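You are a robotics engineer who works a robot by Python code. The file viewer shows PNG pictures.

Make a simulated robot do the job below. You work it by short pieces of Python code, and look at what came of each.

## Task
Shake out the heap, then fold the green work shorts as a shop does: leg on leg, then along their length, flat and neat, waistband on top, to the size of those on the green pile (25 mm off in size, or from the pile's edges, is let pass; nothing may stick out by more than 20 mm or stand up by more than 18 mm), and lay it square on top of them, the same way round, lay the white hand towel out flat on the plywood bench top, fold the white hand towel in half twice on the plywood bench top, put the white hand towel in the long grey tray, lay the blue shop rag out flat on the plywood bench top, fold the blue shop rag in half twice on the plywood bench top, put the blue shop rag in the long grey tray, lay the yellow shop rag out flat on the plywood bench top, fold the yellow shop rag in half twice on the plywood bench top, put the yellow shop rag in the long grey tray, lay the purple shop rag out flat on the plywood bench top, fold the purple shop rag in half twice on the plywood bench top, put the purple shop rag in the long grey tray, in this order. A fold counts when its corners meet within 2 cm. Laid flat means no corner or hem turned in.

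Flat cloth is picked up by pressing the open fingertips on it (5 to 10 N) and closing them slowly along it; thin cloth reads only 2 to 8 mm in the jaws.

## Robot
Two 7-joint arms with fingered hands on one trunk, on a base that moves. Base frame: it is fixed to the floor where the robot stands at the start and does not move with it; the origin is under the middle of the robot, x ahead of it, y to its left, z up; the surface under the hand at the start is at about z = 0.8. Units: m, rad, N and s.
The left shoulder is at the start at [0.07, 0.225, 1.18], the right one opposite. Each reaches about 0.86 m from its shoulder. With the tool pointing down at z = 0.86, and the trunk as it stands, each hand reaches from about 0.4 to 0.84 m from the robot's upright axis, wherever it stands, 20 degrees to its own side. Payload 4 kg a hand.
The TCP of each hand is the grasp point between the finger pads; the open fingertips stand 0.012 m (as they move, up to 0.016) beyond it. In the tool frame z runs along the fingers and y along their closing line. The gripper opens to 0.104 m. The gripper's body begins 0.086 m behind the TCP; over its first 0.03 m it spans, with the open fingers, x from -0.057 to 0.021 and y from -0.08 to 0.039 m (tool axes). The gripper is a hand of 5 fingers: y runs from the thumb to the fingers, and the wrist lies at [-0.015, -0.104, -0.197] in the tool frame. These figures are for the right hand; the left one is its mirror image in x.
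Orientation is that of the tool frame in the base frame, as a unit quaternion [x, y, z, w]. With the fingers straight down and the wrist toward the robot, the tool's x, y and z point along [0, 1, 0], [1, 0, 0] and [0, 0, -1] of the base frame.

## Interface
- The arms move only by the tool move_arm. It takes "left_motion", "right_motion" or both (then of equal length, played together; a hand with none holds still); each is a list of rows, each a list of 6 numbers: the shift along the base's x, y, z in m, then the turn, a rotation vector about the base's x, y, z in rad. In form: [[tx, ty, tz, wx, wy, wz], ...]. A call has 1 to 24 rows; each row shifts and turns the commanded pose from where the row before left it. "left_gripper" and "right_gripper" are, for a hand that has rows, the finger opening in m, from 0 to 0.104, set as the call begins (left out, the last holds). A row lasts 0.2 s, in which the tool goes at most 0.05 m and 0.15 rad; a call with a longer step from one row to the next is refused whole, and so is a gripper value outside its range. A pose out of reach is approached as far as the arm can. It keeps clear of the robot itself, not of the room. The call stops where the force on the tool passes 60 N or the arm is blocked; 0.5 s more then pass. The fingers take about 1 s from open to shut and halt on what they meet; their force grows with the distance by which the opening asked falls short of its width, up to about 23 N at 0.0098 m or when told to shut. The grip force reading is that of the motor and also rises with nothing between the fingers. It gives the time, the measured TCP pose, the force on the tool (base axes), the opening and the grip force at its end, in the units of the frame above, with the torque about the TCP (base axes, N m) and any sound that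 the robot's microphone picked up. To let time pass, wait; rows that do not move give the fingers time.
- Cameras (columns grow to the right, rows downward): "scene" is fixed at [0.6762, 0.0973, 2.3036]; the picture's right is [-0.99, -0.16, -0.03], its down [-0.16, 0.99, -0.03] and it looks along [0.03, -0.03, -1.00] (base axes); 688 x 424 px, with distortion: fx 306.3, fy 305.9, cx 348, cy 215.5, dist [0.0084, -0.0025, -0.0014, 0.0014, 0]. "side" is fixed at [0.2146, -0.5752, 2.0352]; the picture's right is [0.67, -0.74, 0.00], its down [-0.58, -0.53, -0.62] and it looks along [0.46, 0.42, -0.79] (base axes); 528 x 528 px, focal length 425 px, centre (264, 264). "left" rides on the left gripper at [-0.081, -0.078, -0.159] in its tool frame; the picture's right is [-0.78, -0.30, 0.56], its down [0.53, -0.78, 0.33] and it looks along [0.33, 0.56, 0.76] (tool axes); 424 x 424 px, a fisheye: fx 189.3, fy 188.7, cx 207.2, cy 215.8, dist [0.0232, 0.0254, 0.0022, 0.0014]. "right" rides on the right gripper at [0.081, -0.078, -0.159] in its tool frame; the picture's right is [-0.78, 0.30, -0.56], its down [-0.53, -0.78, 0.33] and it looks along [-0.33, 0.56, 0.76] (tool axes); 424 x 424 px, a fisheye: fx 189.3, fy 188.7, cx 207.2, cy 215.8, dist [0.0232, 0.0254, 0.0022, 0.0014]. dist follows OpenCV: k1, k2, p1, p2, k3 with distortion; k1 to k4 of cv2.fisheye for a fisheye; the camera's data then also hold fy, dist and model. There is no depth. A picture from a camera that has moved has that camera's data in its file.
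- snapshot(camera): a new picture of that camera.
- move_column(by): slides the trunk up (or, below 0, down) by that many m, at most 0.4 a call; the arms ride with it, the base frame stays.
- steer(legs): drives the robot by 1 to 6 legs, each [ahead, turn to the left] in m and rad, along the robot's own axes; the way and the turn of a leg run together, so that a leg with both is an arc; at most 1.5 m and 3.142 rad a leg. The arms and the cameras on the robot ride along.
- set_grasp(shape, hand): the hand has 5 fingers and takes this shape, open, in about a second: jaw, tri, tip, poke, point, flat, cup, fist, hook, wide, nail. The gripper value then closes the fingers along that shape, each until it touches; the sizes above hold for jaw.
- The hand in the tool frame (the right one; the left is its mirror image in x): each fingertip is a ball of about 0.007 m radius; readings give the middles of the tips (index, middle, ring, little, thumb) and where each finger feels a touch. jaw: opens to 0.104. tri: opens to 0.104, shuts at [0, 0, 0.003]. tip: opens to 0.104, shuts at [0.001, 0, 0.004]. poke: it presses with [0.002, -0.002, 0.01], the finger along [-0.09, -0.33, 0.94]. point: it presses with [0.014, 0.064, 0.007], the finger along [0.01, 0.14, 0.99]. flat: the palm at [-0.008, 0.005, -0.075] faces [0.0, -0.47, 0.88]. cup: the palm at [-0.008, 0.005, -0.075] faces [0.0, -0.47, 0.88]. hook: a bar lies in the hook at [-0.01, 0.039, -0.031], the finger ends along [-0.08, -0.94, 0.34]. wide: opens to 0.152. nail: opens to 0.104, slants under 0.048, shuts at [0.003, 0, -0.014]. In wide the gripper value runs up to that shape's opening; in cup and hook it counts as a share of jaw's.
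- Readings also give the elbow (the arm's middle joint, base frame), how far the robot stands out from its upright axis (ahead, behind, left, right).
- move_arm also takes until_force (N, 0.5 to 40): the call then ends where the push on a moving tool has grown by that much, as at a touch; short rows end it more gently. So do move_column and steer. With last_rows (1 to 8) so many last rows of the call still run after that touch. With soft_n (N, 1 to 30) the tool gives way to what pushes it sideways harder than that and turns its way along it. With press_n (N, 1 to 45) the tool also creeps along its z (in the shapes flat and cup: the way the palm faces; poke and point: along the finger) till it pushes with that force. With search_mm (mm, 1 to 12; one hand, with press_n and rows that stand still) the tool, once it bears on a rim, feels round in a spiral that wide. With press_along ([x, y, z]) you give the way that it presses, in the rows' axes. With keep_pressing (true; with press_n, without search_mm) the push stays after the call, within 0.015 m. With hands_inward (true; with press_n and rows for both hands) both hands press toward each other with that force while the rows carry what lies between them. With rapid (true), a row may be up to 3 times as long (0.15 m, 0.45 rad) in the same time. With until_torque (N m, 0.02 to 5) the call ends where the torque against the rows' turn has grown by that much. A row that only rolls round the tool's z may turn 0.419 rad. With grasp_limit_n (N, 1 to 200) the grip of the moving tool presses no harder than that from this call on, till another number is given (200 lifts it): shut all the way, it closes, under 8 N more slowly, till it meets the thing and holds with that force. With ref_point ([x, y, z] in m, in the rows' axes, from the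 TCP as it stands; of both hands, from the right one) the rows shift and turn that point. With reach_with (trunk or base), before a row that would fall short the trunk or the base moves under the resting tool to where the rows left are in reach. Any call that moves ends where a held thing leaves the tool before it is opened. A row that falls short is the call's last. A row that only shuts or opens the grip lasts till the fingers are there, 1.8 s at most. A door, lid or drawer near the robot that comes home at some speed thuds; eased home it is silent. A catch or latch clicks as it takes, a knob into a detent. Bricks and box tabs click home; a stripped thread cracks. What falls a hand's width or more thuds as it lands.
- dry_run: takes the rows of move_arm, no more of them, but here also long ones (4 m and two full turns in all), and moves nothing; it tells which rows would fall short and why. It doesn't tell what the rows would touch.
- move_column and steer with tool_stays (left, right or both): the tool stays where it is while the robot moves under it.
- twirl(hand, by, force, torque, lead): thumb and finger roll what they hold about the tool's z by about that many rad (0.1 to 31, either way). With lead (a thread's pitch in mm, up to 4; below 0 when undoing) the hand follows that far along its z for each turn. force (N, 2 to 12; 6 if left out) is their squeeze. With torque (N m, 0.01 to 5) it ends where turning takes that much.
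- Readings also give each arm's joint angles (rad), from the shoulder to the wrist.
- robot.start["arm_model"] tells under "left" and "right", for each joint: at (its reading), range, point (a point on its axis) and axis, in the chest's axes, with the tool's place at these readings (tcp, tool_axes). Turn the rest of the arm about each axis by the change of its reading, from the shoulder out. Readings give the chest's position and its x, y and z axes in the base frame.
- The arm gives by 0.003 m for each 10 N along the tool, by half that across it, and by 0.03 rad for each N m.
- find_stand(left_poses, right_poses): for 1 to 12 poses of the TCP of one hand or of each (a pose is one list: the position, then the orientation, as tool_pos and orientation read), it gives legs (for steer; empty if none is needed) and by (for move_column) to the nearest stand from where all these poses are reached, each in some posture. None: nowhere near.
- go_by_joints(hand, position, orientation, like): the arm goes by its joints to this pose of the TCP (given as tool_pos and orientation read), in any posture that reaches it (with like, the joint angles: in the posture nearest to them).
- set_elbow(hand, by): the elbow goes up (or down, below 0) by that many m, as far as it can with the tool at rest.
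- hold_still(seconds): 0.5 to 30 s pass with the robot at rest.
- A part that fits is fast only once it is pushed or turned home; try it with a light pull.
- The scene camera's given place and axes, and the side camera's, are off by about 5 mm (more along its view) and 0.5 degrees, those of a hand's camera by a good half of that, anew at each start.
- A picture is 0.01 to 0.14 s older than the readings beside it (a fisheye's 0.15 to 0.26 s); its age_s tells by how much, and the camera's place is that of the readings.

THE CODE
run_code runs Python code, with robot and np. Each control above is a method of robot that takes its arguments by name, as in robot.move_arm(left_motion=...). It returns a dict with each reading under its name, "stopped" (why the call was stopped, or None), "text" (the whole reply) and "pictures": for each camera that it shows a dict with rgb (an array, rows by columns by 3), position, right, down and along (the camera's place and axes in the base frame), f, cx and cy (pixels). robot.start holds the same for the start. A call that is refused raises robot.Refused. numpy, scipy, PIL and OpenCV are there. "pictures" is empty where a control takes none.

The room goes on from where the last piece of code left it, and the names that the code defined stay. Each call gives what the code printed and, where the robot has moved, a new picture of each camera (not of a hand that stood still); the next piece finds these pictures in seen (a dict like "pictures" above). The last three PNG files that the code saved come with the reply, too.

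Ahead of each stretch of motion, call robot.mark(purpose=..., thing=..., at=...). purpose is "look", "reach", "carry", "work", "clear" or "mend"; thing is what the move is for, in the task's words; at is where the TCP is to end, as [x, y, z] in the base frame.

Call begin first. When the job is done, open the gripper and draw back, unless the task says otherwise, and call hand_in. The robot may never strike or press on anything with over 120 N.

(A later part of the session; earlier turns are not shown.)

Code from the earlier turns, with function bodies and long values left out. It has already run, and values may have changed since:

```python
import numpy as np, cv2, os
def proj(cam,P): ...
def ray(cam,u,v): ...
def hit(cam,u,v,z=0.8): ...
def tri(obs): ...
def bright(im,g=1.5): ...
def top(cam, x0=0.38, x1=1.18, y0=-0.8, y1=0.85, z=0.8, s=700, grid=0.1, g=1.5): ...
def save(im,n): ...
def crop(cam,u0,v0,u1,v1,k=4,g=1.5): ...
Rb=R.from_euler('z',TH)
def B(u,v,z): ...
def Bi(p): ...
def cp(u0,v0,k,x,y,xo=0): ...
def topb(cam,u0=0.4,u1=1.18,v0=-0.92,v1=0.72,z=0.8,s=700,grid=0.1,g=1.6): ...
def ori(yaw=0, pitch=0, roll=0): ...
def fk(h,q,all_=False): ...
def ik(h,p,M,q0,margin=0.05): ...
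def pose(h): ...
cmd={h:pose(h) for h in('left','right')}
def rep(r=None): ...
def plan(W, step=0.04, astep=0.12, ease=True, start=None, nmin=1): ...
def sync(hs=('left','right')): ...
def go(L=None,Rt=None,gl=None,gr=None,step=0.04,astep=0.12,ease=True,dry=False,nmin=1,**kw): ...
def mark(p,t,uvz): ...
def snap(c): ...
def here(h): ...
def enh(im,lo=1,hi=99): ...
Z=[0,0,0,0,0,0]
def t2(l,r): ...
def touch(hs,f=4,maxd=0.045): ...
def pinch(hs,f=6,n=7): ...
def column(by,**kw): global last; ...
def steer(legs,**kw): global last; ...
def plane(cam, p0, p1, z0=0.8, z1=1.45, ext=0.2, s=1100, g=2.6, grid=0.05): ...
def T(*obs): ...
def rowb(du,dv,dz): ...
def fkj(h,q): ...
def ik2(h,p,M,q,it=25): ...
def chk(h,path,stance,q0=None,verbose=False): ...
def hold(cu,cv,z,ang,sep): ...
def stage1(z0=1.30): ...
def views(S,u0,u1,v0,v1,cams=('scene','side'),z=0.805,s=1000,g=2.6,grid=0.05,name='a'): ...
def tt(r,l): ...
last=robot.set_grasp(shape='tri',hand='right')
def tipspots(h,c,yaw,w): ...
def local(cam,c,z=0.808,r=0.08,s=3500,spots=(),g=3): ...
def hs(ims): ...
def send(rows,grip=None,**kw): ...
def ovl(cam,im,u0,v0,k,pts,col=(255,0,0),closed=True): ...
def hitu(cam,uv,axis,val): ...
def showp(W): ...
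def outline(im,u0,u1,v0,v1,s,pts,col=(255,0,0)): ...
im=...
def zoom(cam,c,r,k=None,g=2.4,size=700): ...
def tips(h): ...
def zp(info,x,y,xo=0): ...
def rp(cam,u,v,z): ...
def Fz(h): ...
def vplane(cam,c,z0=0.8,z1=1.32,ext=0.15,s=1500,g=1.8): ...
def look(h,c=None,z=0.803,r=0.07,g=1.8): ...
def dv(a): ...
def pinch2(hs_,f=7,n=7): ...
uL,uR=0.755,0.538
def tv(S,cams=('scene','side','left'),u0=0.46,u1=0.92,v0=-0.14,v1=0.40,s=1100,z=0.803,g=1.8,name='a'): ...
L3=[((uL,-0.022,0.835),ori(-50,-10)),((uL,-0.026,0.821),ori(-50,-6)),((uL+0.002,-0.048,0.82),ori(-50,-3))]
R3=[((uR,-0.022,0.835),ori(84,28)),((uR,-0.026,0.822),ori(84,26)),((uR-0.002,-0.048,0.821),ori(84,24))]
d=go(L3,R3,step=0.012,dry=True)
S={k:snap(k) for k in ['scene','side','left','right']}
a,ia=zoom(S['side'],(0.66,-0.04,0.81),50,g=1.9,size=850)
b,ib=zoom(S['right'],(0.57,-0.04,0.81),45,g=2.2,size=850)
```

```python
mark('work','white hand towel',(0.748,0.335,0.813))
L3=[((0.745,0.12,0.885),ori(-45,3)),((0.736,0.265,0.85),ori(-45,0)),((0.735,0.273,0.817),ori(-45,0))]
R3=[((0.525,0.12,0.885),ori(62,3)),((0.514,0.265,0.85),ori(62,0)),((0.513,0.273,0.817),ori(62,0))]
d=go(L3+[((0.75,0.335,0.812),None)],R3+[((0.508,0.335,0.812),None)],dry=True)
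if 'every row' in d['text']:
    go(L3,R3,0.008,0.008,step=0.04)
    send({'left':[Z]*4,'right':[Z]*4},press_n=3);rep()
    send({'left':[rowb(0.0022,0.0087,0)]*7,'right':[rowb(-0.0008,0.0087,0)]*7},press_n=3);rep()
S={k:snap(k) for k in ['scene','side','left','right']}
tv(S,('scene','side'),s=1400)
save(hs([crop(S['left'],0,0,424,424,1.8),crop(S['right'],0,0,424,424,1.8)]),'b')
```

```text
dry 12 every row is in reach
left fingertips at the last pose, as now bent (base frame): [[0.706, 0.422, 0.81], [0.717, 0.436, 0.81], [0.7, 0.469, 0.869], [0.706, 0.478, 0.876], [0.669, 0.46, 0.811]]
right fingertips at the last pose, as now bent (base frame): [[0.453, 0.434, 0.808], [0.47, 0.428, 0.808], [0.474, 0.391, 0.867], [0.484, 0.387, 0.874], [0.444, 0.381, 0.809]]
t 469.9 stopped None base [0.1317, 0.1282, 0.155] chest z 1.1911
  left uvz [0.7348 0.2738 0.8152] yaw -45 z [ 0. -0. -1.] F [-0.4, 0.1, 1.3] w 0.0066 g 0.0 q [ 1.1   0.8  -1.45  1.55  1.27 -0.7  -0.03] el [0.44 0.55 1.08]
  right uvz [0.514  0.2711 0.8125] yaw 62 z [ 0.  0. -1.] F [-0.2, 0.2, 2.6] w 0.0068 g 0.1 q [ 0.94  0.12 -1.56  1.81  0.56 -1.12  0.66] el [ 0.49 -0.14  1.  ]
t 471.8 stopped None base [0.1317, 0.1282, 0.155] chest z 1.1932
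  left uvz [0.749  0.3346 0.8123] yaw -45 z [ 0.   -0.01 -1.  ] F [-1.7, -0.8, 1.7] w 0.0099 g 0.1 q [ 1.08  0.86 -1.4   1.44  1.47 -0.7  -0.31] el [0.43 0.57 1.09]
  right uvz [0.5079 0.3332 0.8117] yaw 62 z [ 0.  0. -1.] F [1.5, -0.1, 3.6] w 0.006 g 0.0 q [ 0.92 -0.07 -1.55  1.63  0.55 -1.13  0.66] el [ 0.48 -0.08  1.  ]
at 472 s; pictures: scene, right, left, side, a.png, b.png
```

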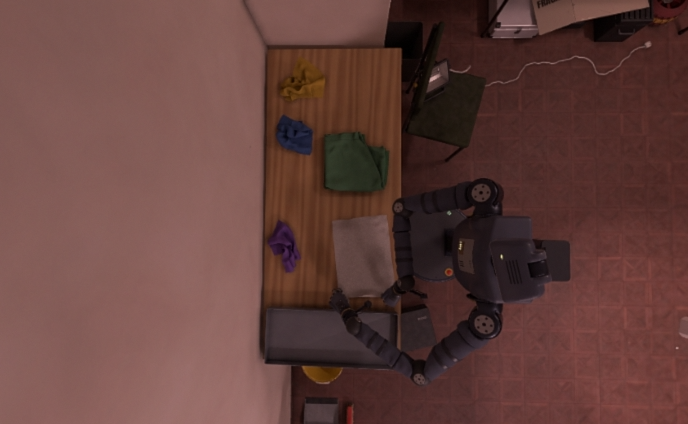

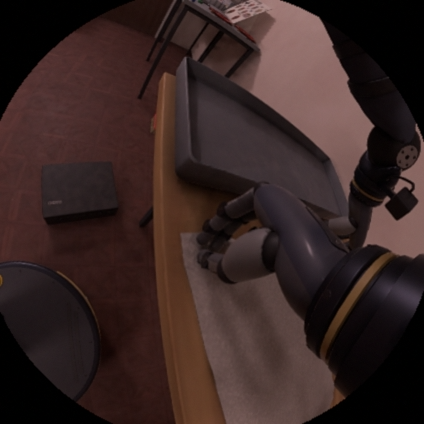

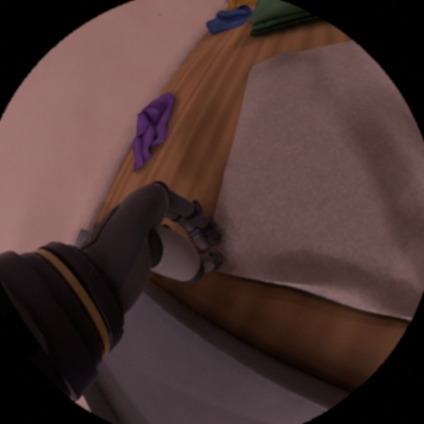

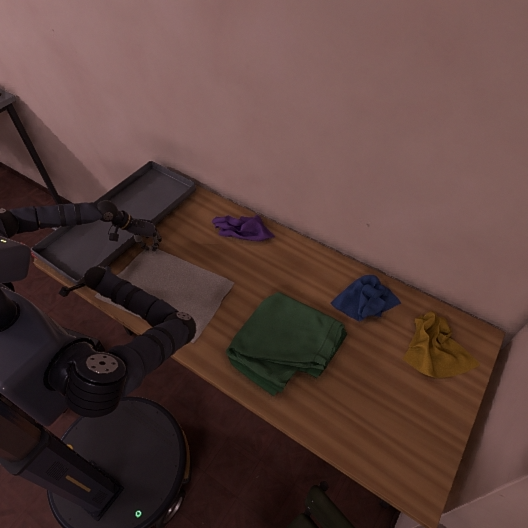

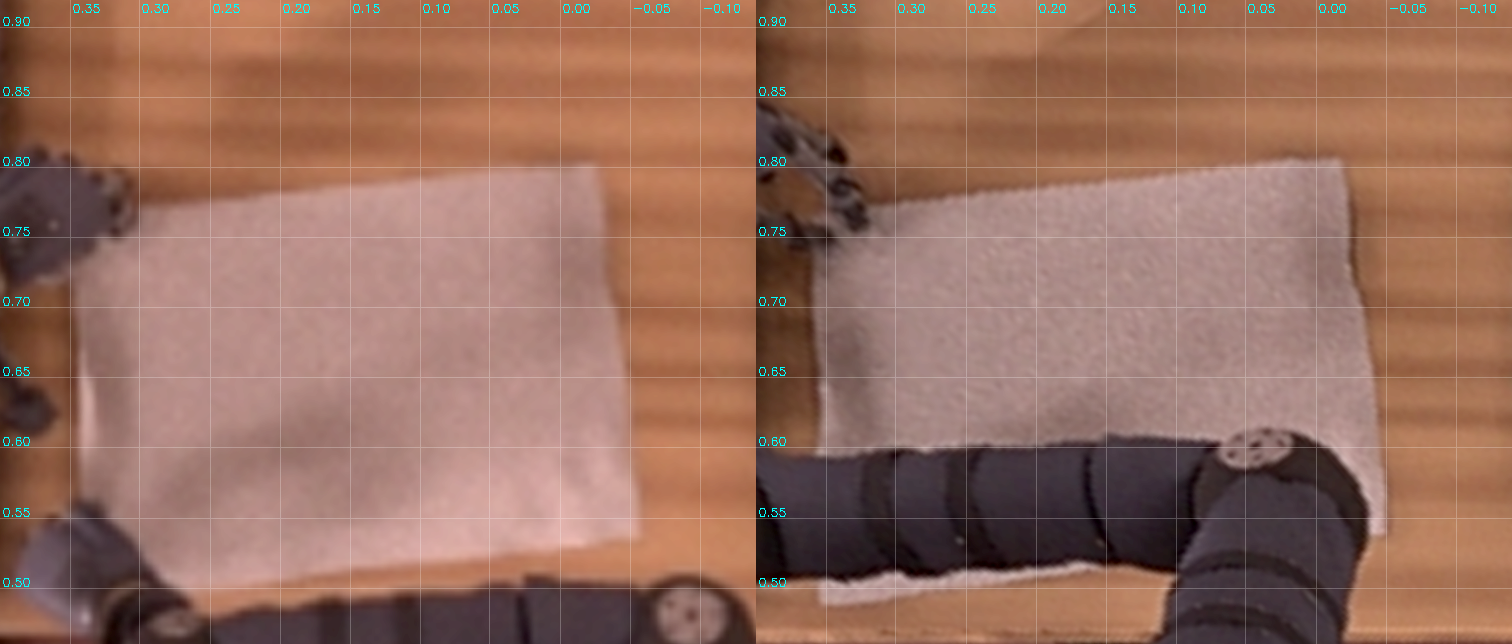

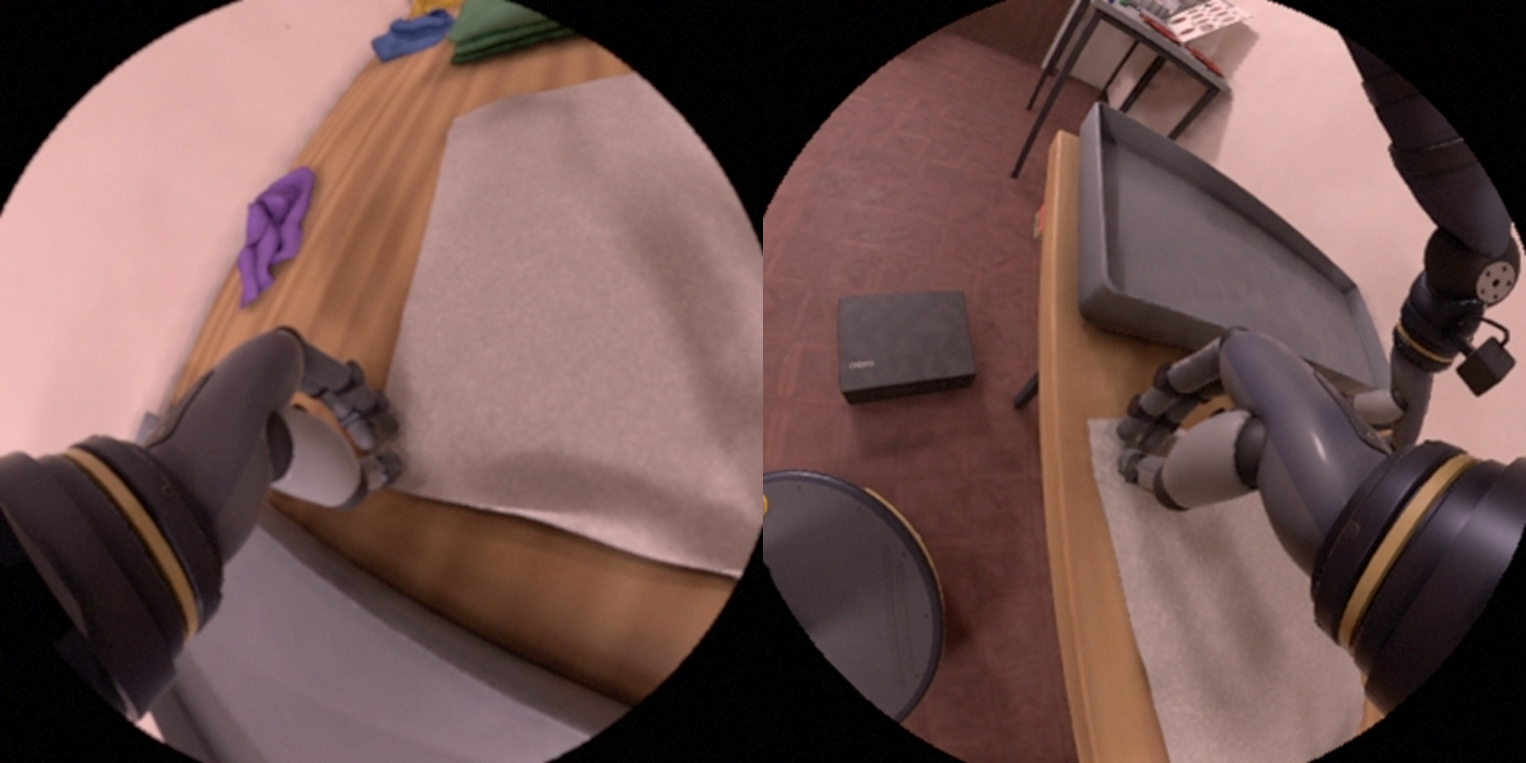

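```python
rep()
```

```text
t 471.8 stopped None base [0.1317, 0.1282, 0.155] chest z 1.1932
  left uvz [0.749  0.3346 0.8123] yaw -45 z [ 0.   -0.01 -1.  ] F [-1.7, -0.8, 1.7] w 0.0099 g 0.1 q [ 1.08  0.86 -1.4   1.44  1.47 -0.7  -0.31] el [0.43 0.57 1.09]
  right uvz [0.5079 0.3332 0.8117] yaw 62 z [ 0.  0. -1.] F [1.5, -0.1, 3.6] w 0.006 g 0.0 q [ 0.92 -0.07 -1.55  1.63  0.55 -1.13  0.66] el [ 0.48 -0.08  1.  ]
at 472 s; pictures: none, as the robot has not moved
```

```python
S={k:snap(k) for k in ('scene','side','left','right')}
tv(S,cams=('scene','side'),u0=0.44,u1=1.0,v0=-0.2,v1=0.46,s=1100,name='a')
save(np.hstack([bright(S['left']['rgb'],1.5),bright(S['right']['rgb'],1.5)]),'b')
save(topb(S['scene'],s=800),'c')
```

```text
at 472 s; pictures: a.png, b.png, c.png
```

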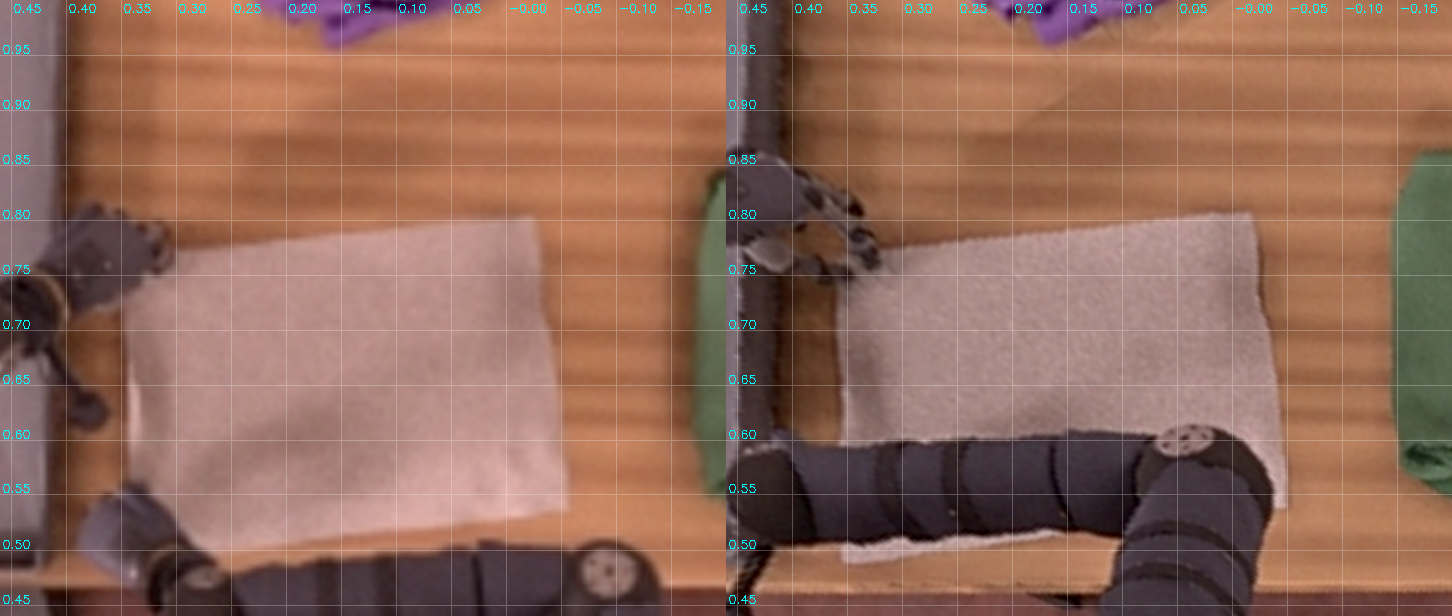

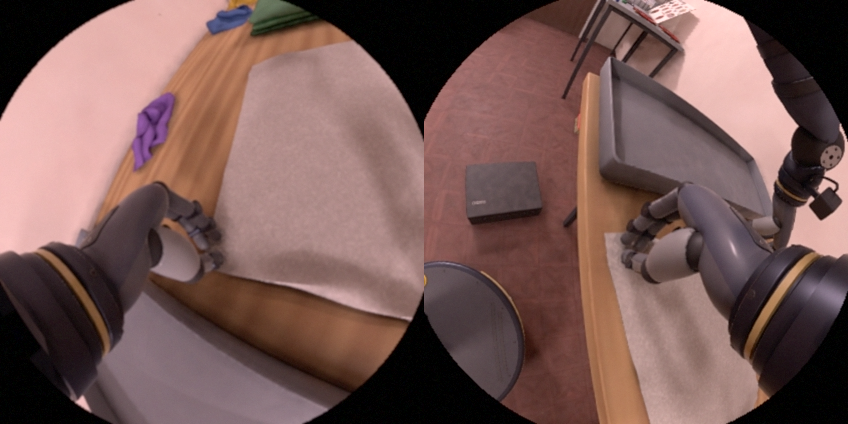

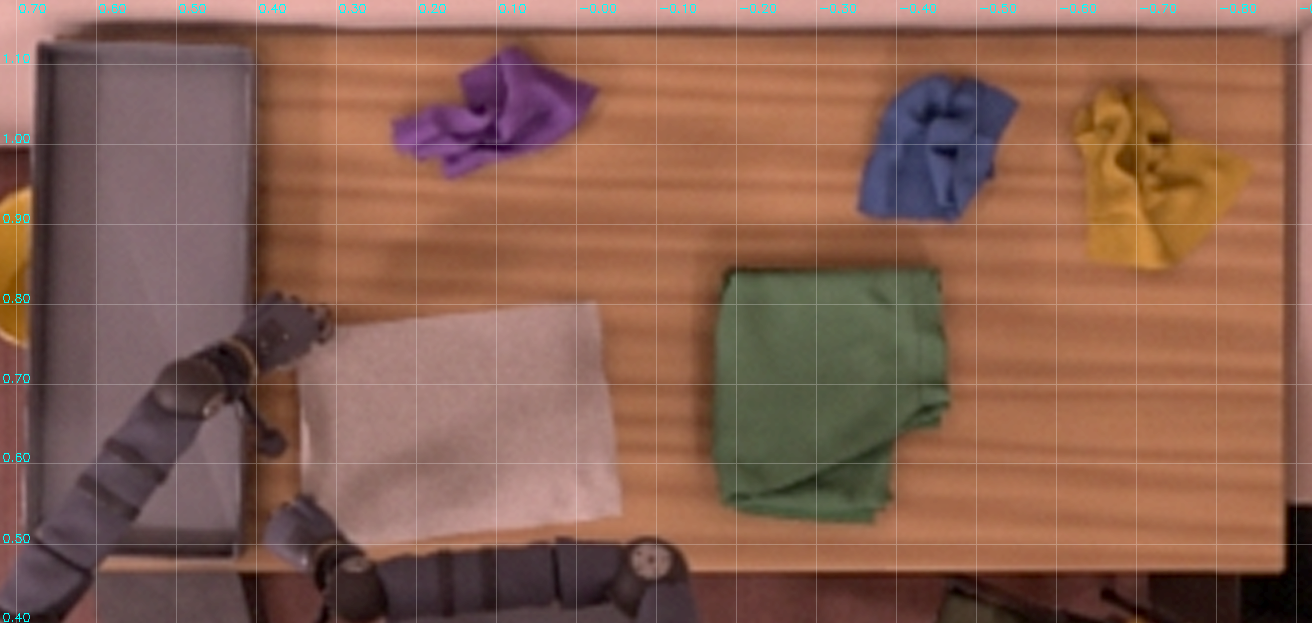

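```python
def unit(x): x=np.array(x,float);return x/np.linalg.norm(x)
def ttips(h,op):
    s=1 if h=='right' else -1;y=op/2+0.007
    return np.array([[0.006*s,y,0.004],[-0.011*s,y,0.004],[0,-y,0.003]])
def cpose(h,c,e1,e2,yaw,op=0.04,m1=0.008,m2=0.008):
    # e1,e2: inward directions along the two hems from the corner c
    t=(Rb.inv()*ori(yaw)).apply(ttips(h,op))[:,:2]
    A=np.array([unit(e1),unit(e2)]).T;co=np.linalg.solve(A,t.T).T
    o=np.array([m1-co[:,0].min(),m2-co[:,1].min()])
    return np.array(c)+A@o,o
print(last['left_fingertips'],last['right_fingertips'])
Fc=np.array([0.807,-0.020]);Gc=np.array([0.539,-0.052]);FL=np.array([0.769,0.36]);NL=np.array([0.492,0.352])
pl,ol=cpose('left',Fc,FL-Fc,Gc-Fc,-52);pr,or_=cpose('right',Gc,NL-Gc,Fc-Gc,58)
print(pl,ol,pr,or_)
st=(0.149,0.107,0.3,1.193)
print(chk('left',[((0.76,0.28,0.88),ori(-47)),((*pl,0.843),ori(-52)),((*pl,0.815),ori(-52)),((pl[0],pl[1]-0.05,0.83),ori(-52)),((0.76,0.12,0.98),ori(-65,20)),((0.74,0.29,0.83),ori(-80,42))],st,verbose=True))
print(chk('right',[((0.52,0.28,0.88),ori(60)),((*pr,0.843),ori(58)),((*pr,0.815),ori(58)),((pr[0],pr[1]-0.05,0.83),ori(58)),((0.55,0.1,0.98),ori(70,-15)),((0.53,0.28,0.83),ori(85,-30))],st,verbose=True))
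d=go([((0.75,0.325,0.85),None),((0.77,0.12,0.88),ori(-50)),((*pl,0.843),ori(-52)),((*pl,0.815),ori(-52)),((pl[0],pl[1]-0.05,0.83),ori(-52)),((0.76,0.12,0.98),ori(-65,20)),((0.74,0.29,0.83),ori(-80,42))],
     [((0.51,0.325,0.85),None),((0.55,0.1,0.88),ori(60)),((*pr,0.843),ori(58)),((*pr,0.815),ori(58)),((pr[0],pr[1]-0.05,0.83),ori(58)),((0.55,0.1,0.98),ori(70,-15)),((0.53,0.28,0.83),ori(85,-30))],dry=True)
im,info=zoom(S['left'],(0.63,0.345,0.803),0.12,g=1.3,size=600);save(im,'a')
```

```text
[[-0.0082, 0.0107, 0.0041], [0.0085, 0.0113, 0.0034], [0.0252, -0.0069, -0.055], [0.0371, -0.0073, -0.0615], [0.0003, -0.0128, 0.0034]] [[0.0084, 0.0102, 0.0043], [-0.0082, 0.0103, 0.0041], [-0.0247, -0.0064, -0.0572], [-0.0354, -0.0081, -0.062], [-0.001, -0.0087, 0.0036]]
[0.77209321 0.0102779 ] [0.03420921 0.03172662] [ 0.56032694 -0.02020781] [0.02903955 0.024858  ]
    left [0.76 0.28 0.88] e0.000/0.000 x0.50 m1.02 [ 1.21  0.78 -1.38  1.49  1.42 -0.85 -0.16] el [0.45 0.55 1.11] wr [0.7  0.37 1.08]
    left [0.77 0.01 0.84] e0.000/0.000 x0.57 m0.49 [ 1.21  0.09 -1.45  1.06  1.17 -0.82  0.07] el [0.53 0.34 1.08] wr [0.72 0.1  1.04]
    left [0.77 0.01 0.82] e0.000/0.000 x0.58 m0.47 [ 1.17  0.07 -1.46  1.    1.17 -0.78  0.03] el [0.52 0.34 1.07] wr [0.72 0.1  1.01]
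    left [ 0.77 -0.04  0.83] e0.000/0.000 x0.60 m0.32 [ 1.2  -0.08 -1.45  0.86  1.16 -0.79  0.04] el [0.52 0.29 1.08] wr [0.72 0.05 1.03]
    left [0.76 0.12 0.98] e0.000/0.000 x0.49 m0.97 [ 1.19  0.57 -1.19  1.51  1.58 -0.76 -0.41] el [0.49 0.5  1.09] wr [0.7  0.28 1.13]
    left [0.74 0.29 0.83] e0.000/0.000 x0.60 m0.61 [ 0.72  0.55 -0.67  0.84  2.26 -1.32 -1.75] el [0.42 0.5  0.99] wr [0.72 0.5  0.91]
e0.000/0.000 x0.50 m1.02 | e0.000/0.000 x0.57 m0.49 | e0.000/0.000 x0.58 m0.47 | e0.000/0.000 x0.60 m0.32 | e0.000/0.000 x0.49 m0.97 | e0.000/0.000 x0.60 m0.61
    right [0.52 0.28 0.88] e0.000/0.000 x0.41 m0.48 [ 1.02  0.08 -1.45  1.86  0.66 -1.26  0.67] el [ 0.5  -0.12  1.02] wr [0.48 0.18 1.08]
    right [ 0.56 -0.02  0.84] e0.000/0.000 x0.33 m0.34 [ 0.96  1.03 -1.41  2.17  0.99 -0.81  0.19] el [ 0.38 -0.39  1.09] wr [ 0.52 -0.12  1.04]
    right [ 0.56 -0.02  0.82] e0.000/0.000 x0.35 m0.39 [ 0.91  1.01 -1.43  2.12  0.94 -0.76  0.18] el [ 0.38 -0.39  1.08] wr [ 0.52 -0.12  1.01]
    right [ 0.56 -0.07  0.83] e0.000/0.000 x0.34 m0.38 [ 0.94  1.16 -1.43  2.13  1.12 -0.69  0.  ] el [ 0.34 -0.41  1.11] wr [ 0.52 -0.17  1.03]
    right [0.55 0.1  0.98] e0.000/0.000 x0.37 m0.46 [ 1.38  0.49 -1.35  2.05  1.36 -1.4   0.31] el [ 0.52 -0.26  1.14] wr [0.55 0.05 1.2 ]
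    right [0.53 0.28 0.83] e0.000/0.000 x0.54 m0.17 [ 1.25 -0.23 -1.66  1.28  1.26 -1.35  0.06] el [ 0.52 -0.02  1.09] wr [0.55 0.29 1.05]
e0.000/0.000 x0.41 m0.48 | e0.000/0.000 x0.33 m0.34 | e0.000/0.000 x0.35 m0.39 | e0.000/0.000 x0.34 m0.38 | e0.000/0.000 x0.37 m0.46 | e0.000/0.000 x0.54 m0.17
dry 27 every row is in reach
left fingertips at the last pose, as now bent (base frame): [[0.685, 0.385, 0.834], [0.701, 0.39, 0.834], [0.699, 0.445, 0.866], [0.709, 0.454, 0.871], [0.686, 0.405, 0.819]]
right fingertips at the last pose, as now bent (base frame): [[0.474, 0.362, 0.82], [0.49, 0.364, 0.82], [0.506, 0.38, 0.882], [0.517, 0.382, 0.887], [0.484, 0.347, 0.831]]
Traceback (most recent call last):
  File "code151", line 20, in <module>
    im,info=zoom(S['left'],(0.63,0.345,0.803),0.12,g=1.3,size=600);save(im,'a')
            ~~~~^^^^^^^^^^^^^^^^^^^^^^^^^^^^^^^^^^^^^^^^^^^^^^^^^^
  File "code102", line 4, in zoom
    return crop(cam,u0,v0,u0+2*r,v0+2*r,size/(2*r),g=g),(u0,v0,size/(2*r))
           ~~~~^^^^^^^^^^^^^^^^^^^^^^^^^^^^^^^^^^^^^^^^
  File "code2", line 67, in crop
    return bright(cv2.resize(np.ascontiguousarray(cam['rgb'][v0:v1,u0:u1]),None,fx=k,fy=k,interpolation=cv2.INTER_CUBIC),g)
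                                                  ~~~~~~~~~~^^^^^^^^^^^^^
TypeError: slice indices must be integers or None or have an __index__ method
at 472 s; pictures: scene, side
```

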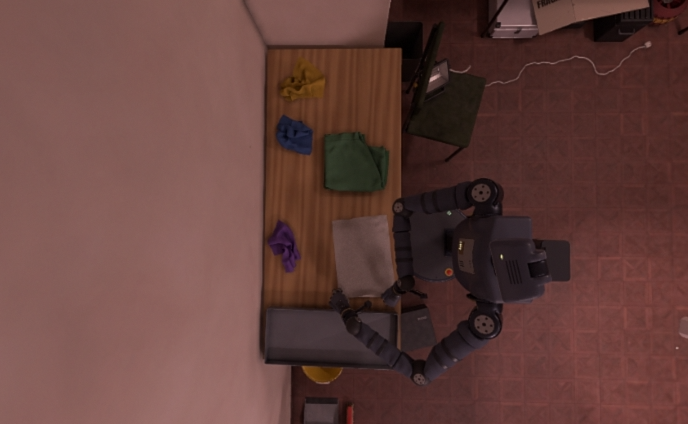

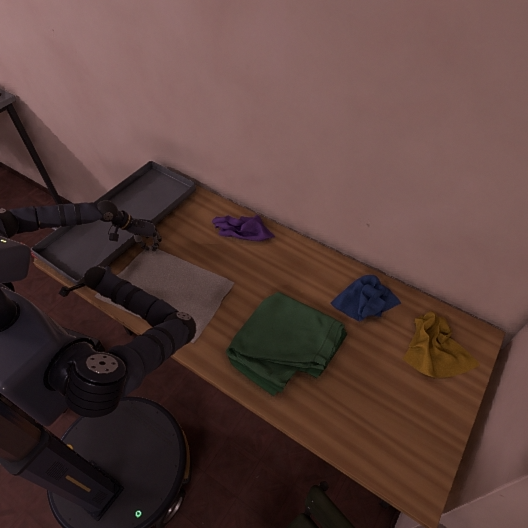

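```python
def ttips(h,op):
    s=1 if h=='right' else -1;y=op/2+0.007
    return np.array([[0.008*s,y,0.004],[-0.008*s,y,0.004],[0,-y,0.003]])
pl,ol=cpose('left',Fc,FL-Fc,Gc-Fc,-50);pr,or_=cpose('right',Gc,NL-Gc,Fc-Gc,56,m1=0.009,m2=0.009)
print(pl,pr)
sync()
mark('reach','white hand towel',(*pl,0.843))
go([((0.749,0.333,0.845),ori(-45))],[((0.508,0.331,0.845),ori(62))])
go([((0.765,0.15,0.875),ori(-48)),((*pl,0.843),ori(-50))],[((0.54,0.13,0.875),ori(59)),((*pr,0.843),ori(56))],gl=0.04,gr=0.04,step=0.045)
rep()
save(hs([look('left'),look('right')]),'a')
S={k:snap(k) for k in ('scene','side')}
tv(S,cams=('scene','side'),u0=0.44,u1=0.9,v0=-0.2,v1=0.46,s=1100,name='b')
```

```text
[0.77390507 0.01126974] [ 0.56199471 -0.01960923]
t 475.2 stopped None base [0.1317, 0.1282, 0.155] chest z 1.1933
  left uvz [0.7731 0.011  0.8429] yaw -50 z [-0.    0.01 -1.  ] F [0.1, -0.3, 0.2] w 0.0405 g 0.0 q [ 1.22  0.09 -1.47  1.08  1.15 -0.83  0.14] el [0.53 0.34 1.08]
  right uvz [ 0.5598 -0.019   0.8419] yaw 56 z [ 0.  0. -1.] F [-0.1, -0.4, 0.1] w 0.0368 g 0.1 q [ 0.93  1.02 -1.4   2.18  0.94 -0.82  0.25] el [ 0.38 -0.39  1.08]
at 475 s; pictures: scene, right, left, side, a.png, b.png
```

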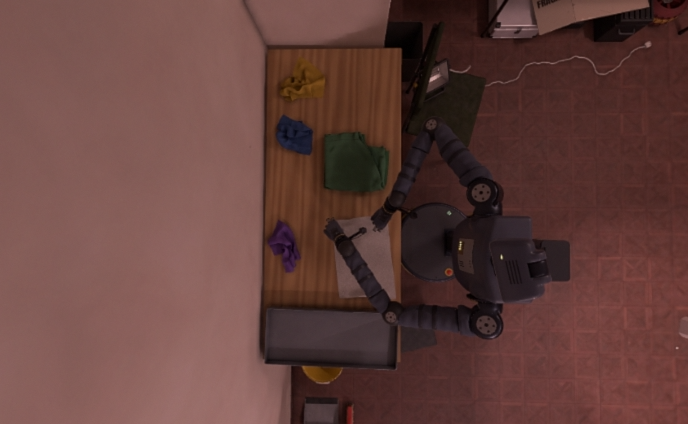

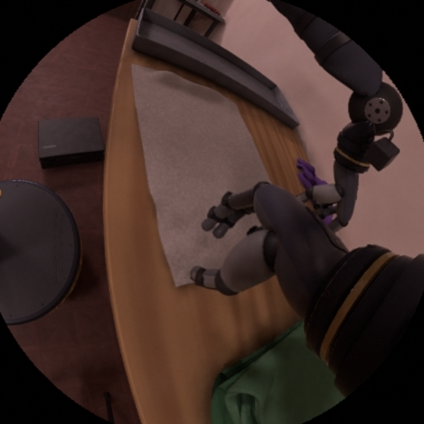

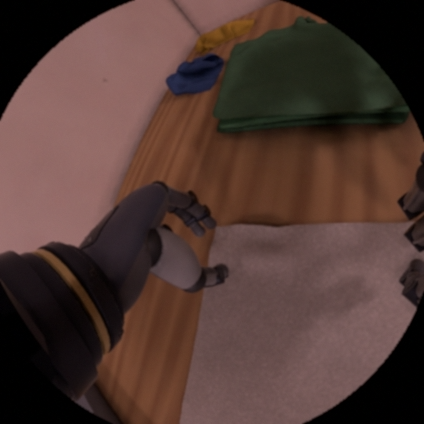

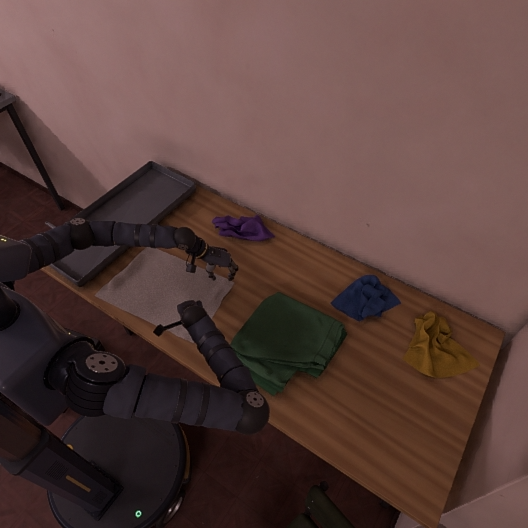

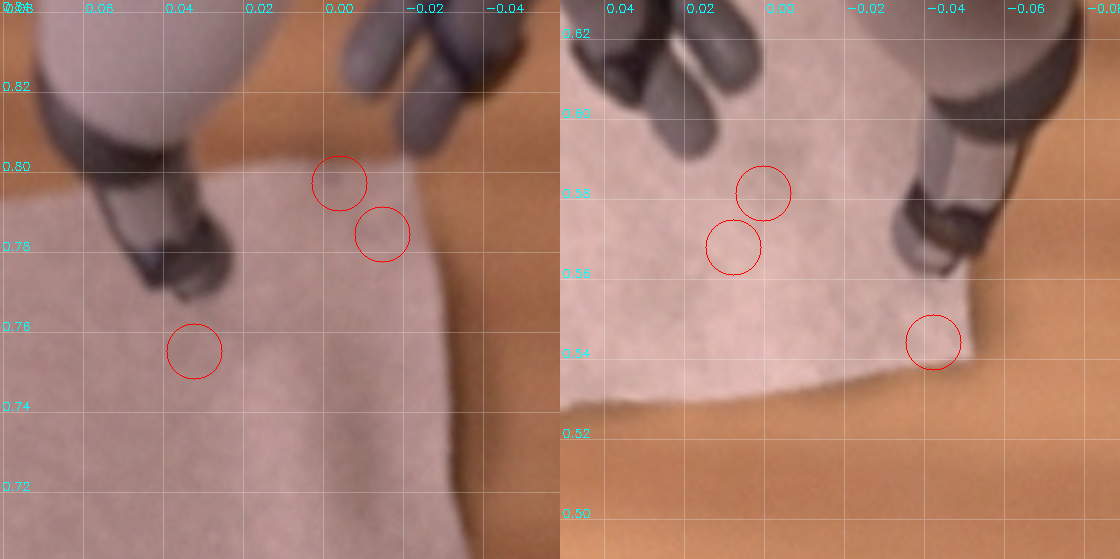

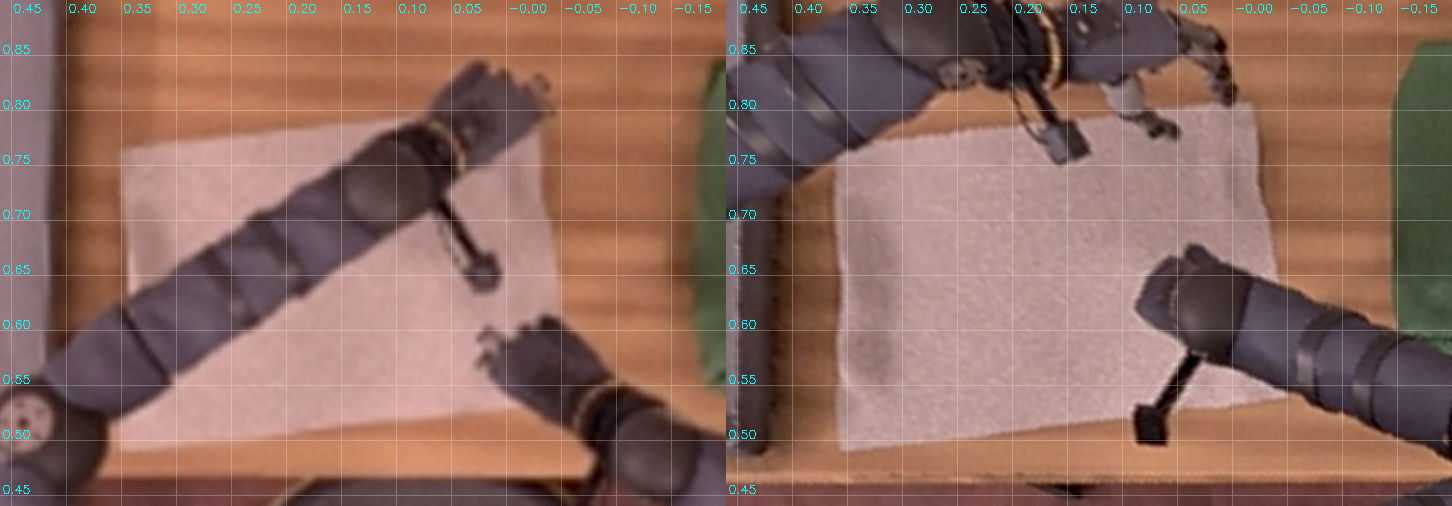

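```python
S={k:snap(k) for k in ('scene','side','left','right')}
ims=[zoom(S[k],(0.64,0.345,0.803),r,g=1.6,size=620)[0] for k,r in (('scene',36),('side',55),('right',75))]
save(hs(ims),'a')
tv(S,cams=('scene','side','right'),u0=0.46,u1=0.84,v0=0.2,v1=0.42,s=2200,name='b',g=1.5)
```

```text
at 475 s; pictures: a.png, b.png
```

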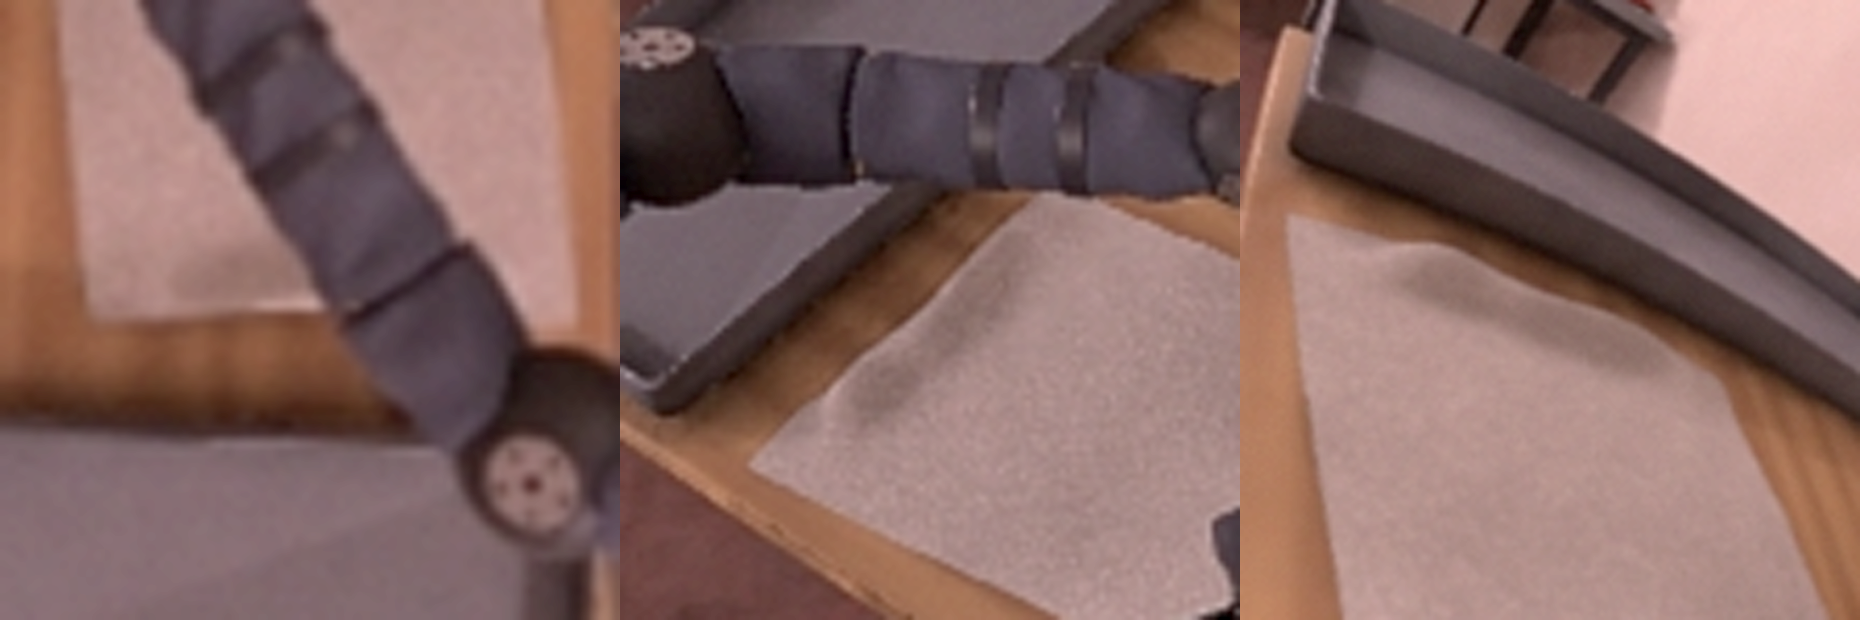

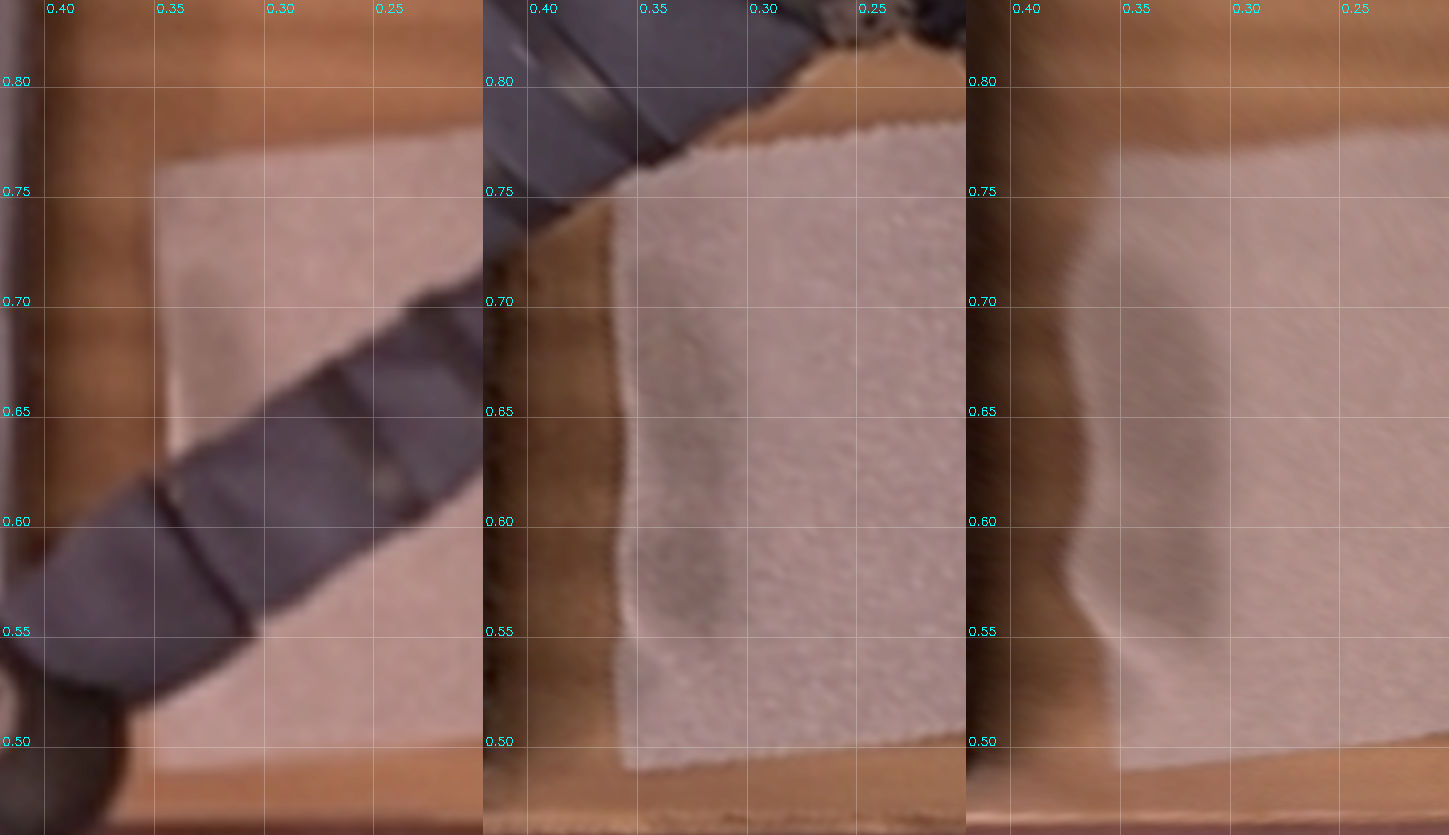

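```python
pl=np.array([0.769,0.0115]);pr=np.array([0.566,-0.018])
d=go([((*pl,0.8155),ori(-50)),((pl[0]+0.012,pl[1]-0.075,0.813),None)],[((*pr,0.8155),ori(56)),((pr[0]+0.012,pr[1]-0.075,0.813),None)],dry=True)
if 'every row' in d['text']:
    mark('work','white hand towel',(pl[0]+0.012,pl[1]-0.075,0.813))
    go([((*pl,0.8145),ori(-50))],[((*pr,0.8145),ori(56))],step=0.015)
    w=np.array([0.5,1,1,1,1,0.5]);w/=w.sum()
    rows=[Z]*3+[rowb(0.012*x,-0.075*x,0) for x in w]
    send({'left':rows,'right':rows},press_n=3)
    rep()
    S={k:snap(k) for k in ('scene','side','left','right')}
    tv(S,cams=('scene','side'),u0=0.44,u1=0.9,v0=-0.2,v1=0.46,s=1100,name='a')
    tv(S,cams=('scene','side','right'),u0=0.46,u1=0.84,v0=0.16,v1=0.38,s=2200,name='b',g=1.5)
```

```text
dry 4 every row is in reach
left fingertips at the last pose, as now bent (base frame): [[0.797, 0.03, 0.809], [0.808, 0.043, 0.809], [0.793, 0.078, 0.868], [0.8, 0.086, 0.875], [0.761, 0.073, 0.81]]
right fingertips at the last pose, as now bent (base frame): [[0.592, 0.022, 0.809], [0.606, 0.015, 0.809], [0.607, -0.023, 0.869], [0.617, -0.029, 0.875], [0.576, -0.031, 0.81]]
t 478.3 stopped None base [0.1317, 0.1282, 0.155] chest z 1.1936
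  left uvz [ 0.7801 -0.0629  0.8137] yaw -50 z [ 0.    0.01 -1.  ] F [-0.3, 0.5, 2.7] w 0.0395 g 0.0 q [ 1.18 -0.2  -1.44  0.67  1.16 -0.75 -0.  ] el [0.51 0.24 1.07]
  right uvz [ 0.5785 -0.0926  0.8136] yaw 56 z [ 0.  0. -1.] F [-0.3, 0.9, 2.5] w 0.0328 g 0.9 q [ 0.91  1.17 -1.43  2.04  1.18 -0.64 -0.09] el [ 0.34 -0.42  1.11]
at 478 s; pictures: scene, right, left, side, a.png, b.png
```

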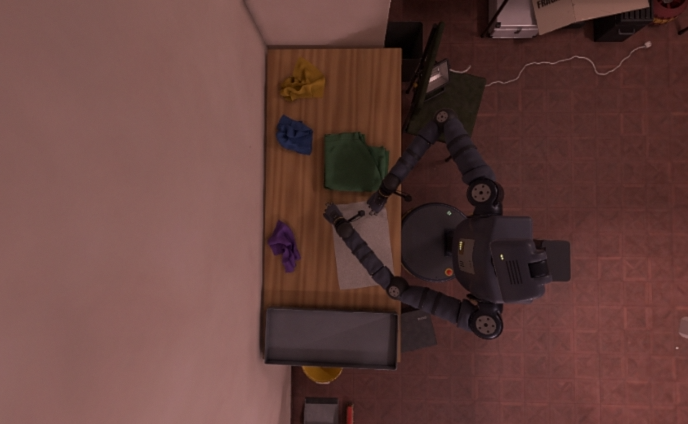

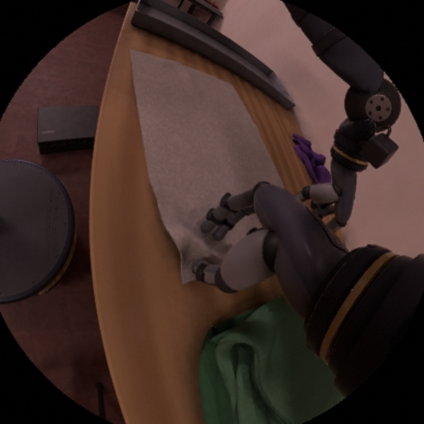

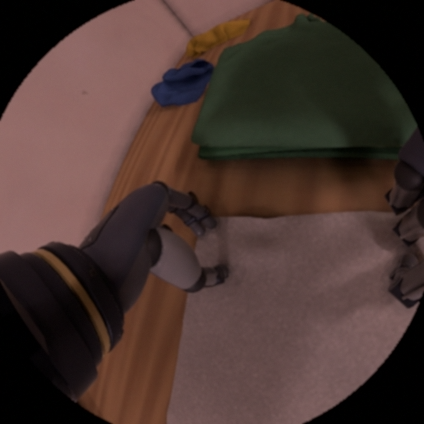

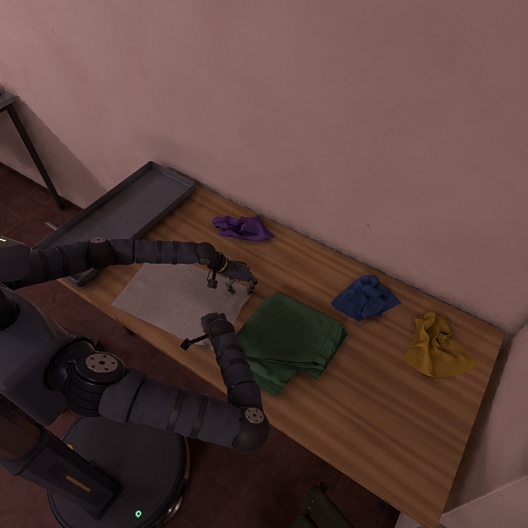

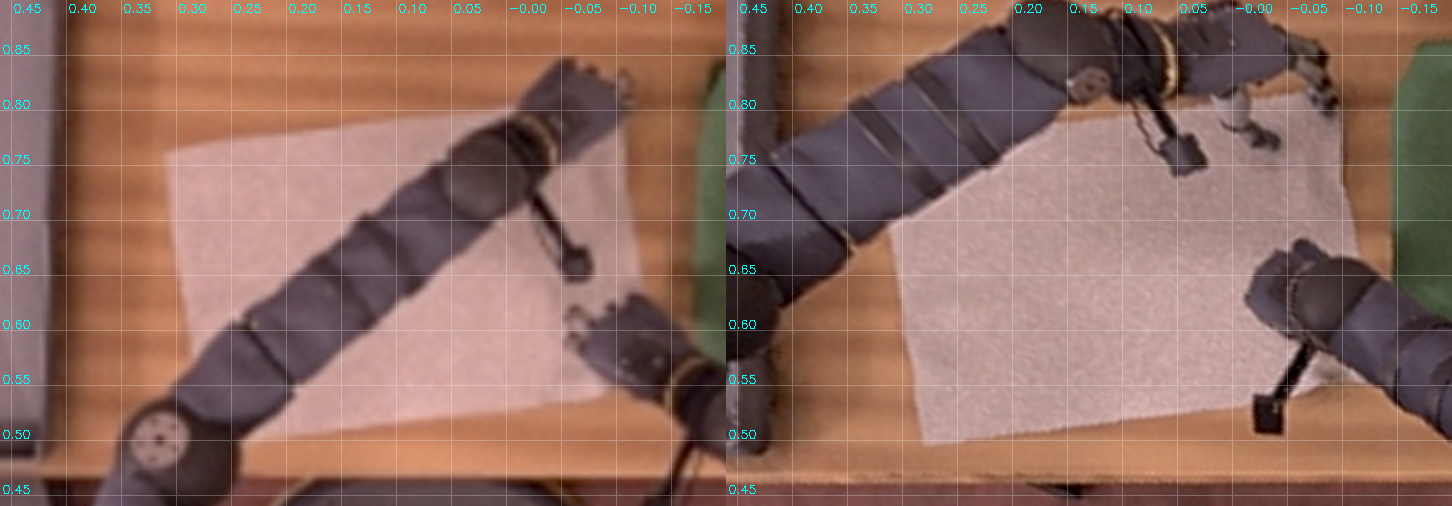

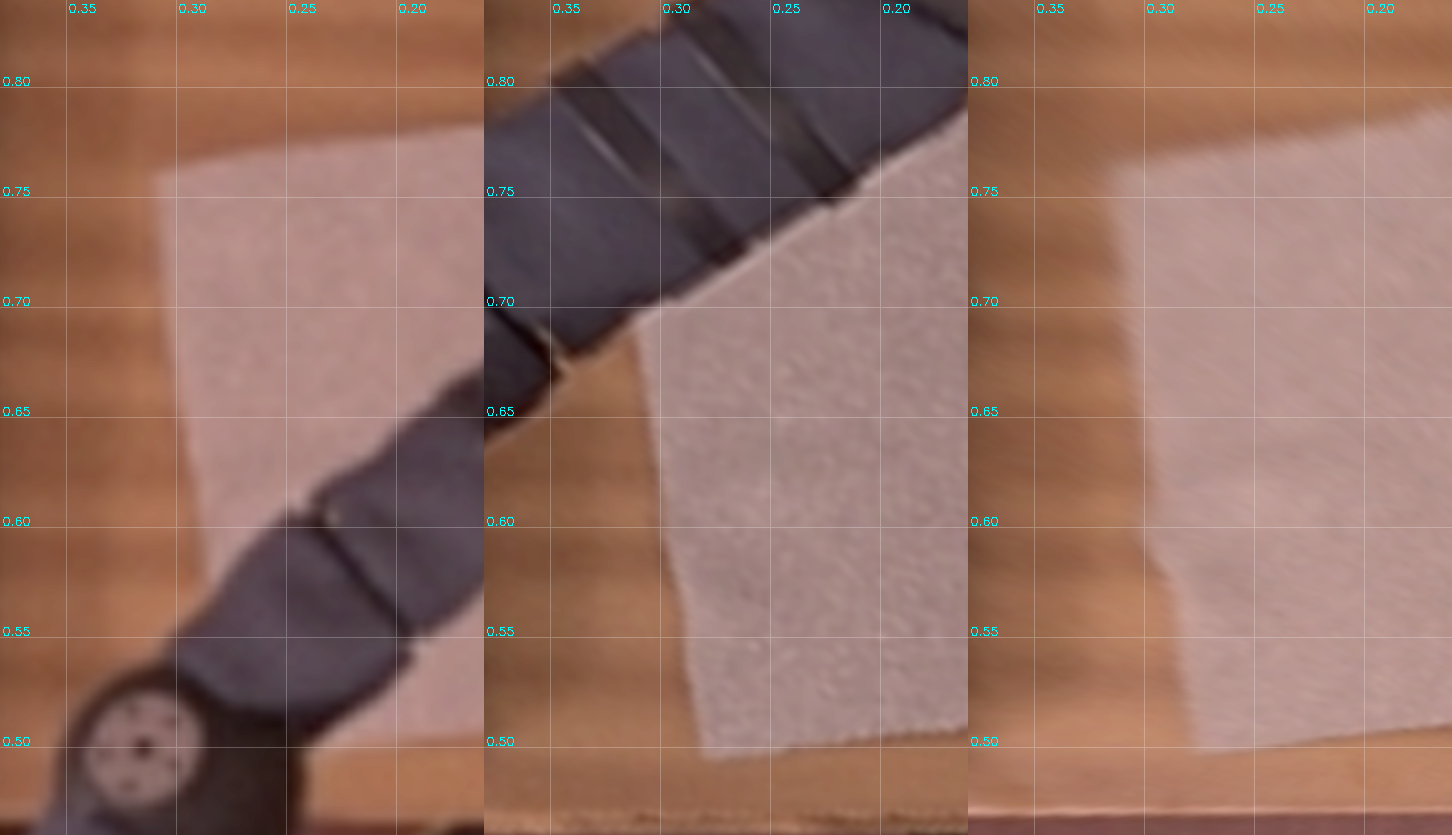

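```python
sync()
pl=Bi(cmd['left'][0]);pr=Bi(cmd['right'][0])
mark('clear','white hand towel',(pl[0],pl[1],0.845))
go([((pl[0],pl[1],0.845),ori(-50))],[((pr[0],pr[1],0.845),ori(56))],step=0.02)
robot.hold_still(seconds=1.0)
save(hs([look('left'),look('right')]),'a')
S={k:snap(k) for k in ('scene','side','left','right')}
tv(S,cams=('scene','left'),u0=0.44,u1=0.9,v0=-0.2,v1=0.46,s=1100,name='b')
rep()
```

```text
t 479.2 stopped None base [0.1317, 0.1282, 0.155] chest z 1.1936
  left uvz [ 0.7804 -0.0636  0.8435] yaw -50 z [-0. -0. -1.] F [0.0, -1.0, -0.4] w 0.0408 g 0.1 q [ 1.21 -0.16 -1.42  0.76  1.15 -0.81  0.06] el [0.52 0.26 1.08]
  right uvz [ 0.5796 -0.0941  0.8433] yaw 56 z [ 0. -0. -1.] F [0.2, 0.4, 0.0] w 0.0374 g 0.0 q [ 0.96  1.2  -1.39  2.1   1.22 -0.7  -0.06] el [ 0.34 -0.42  1.12]
at 480 s; pictures: scene, right, left, side, a.png, b.png
```

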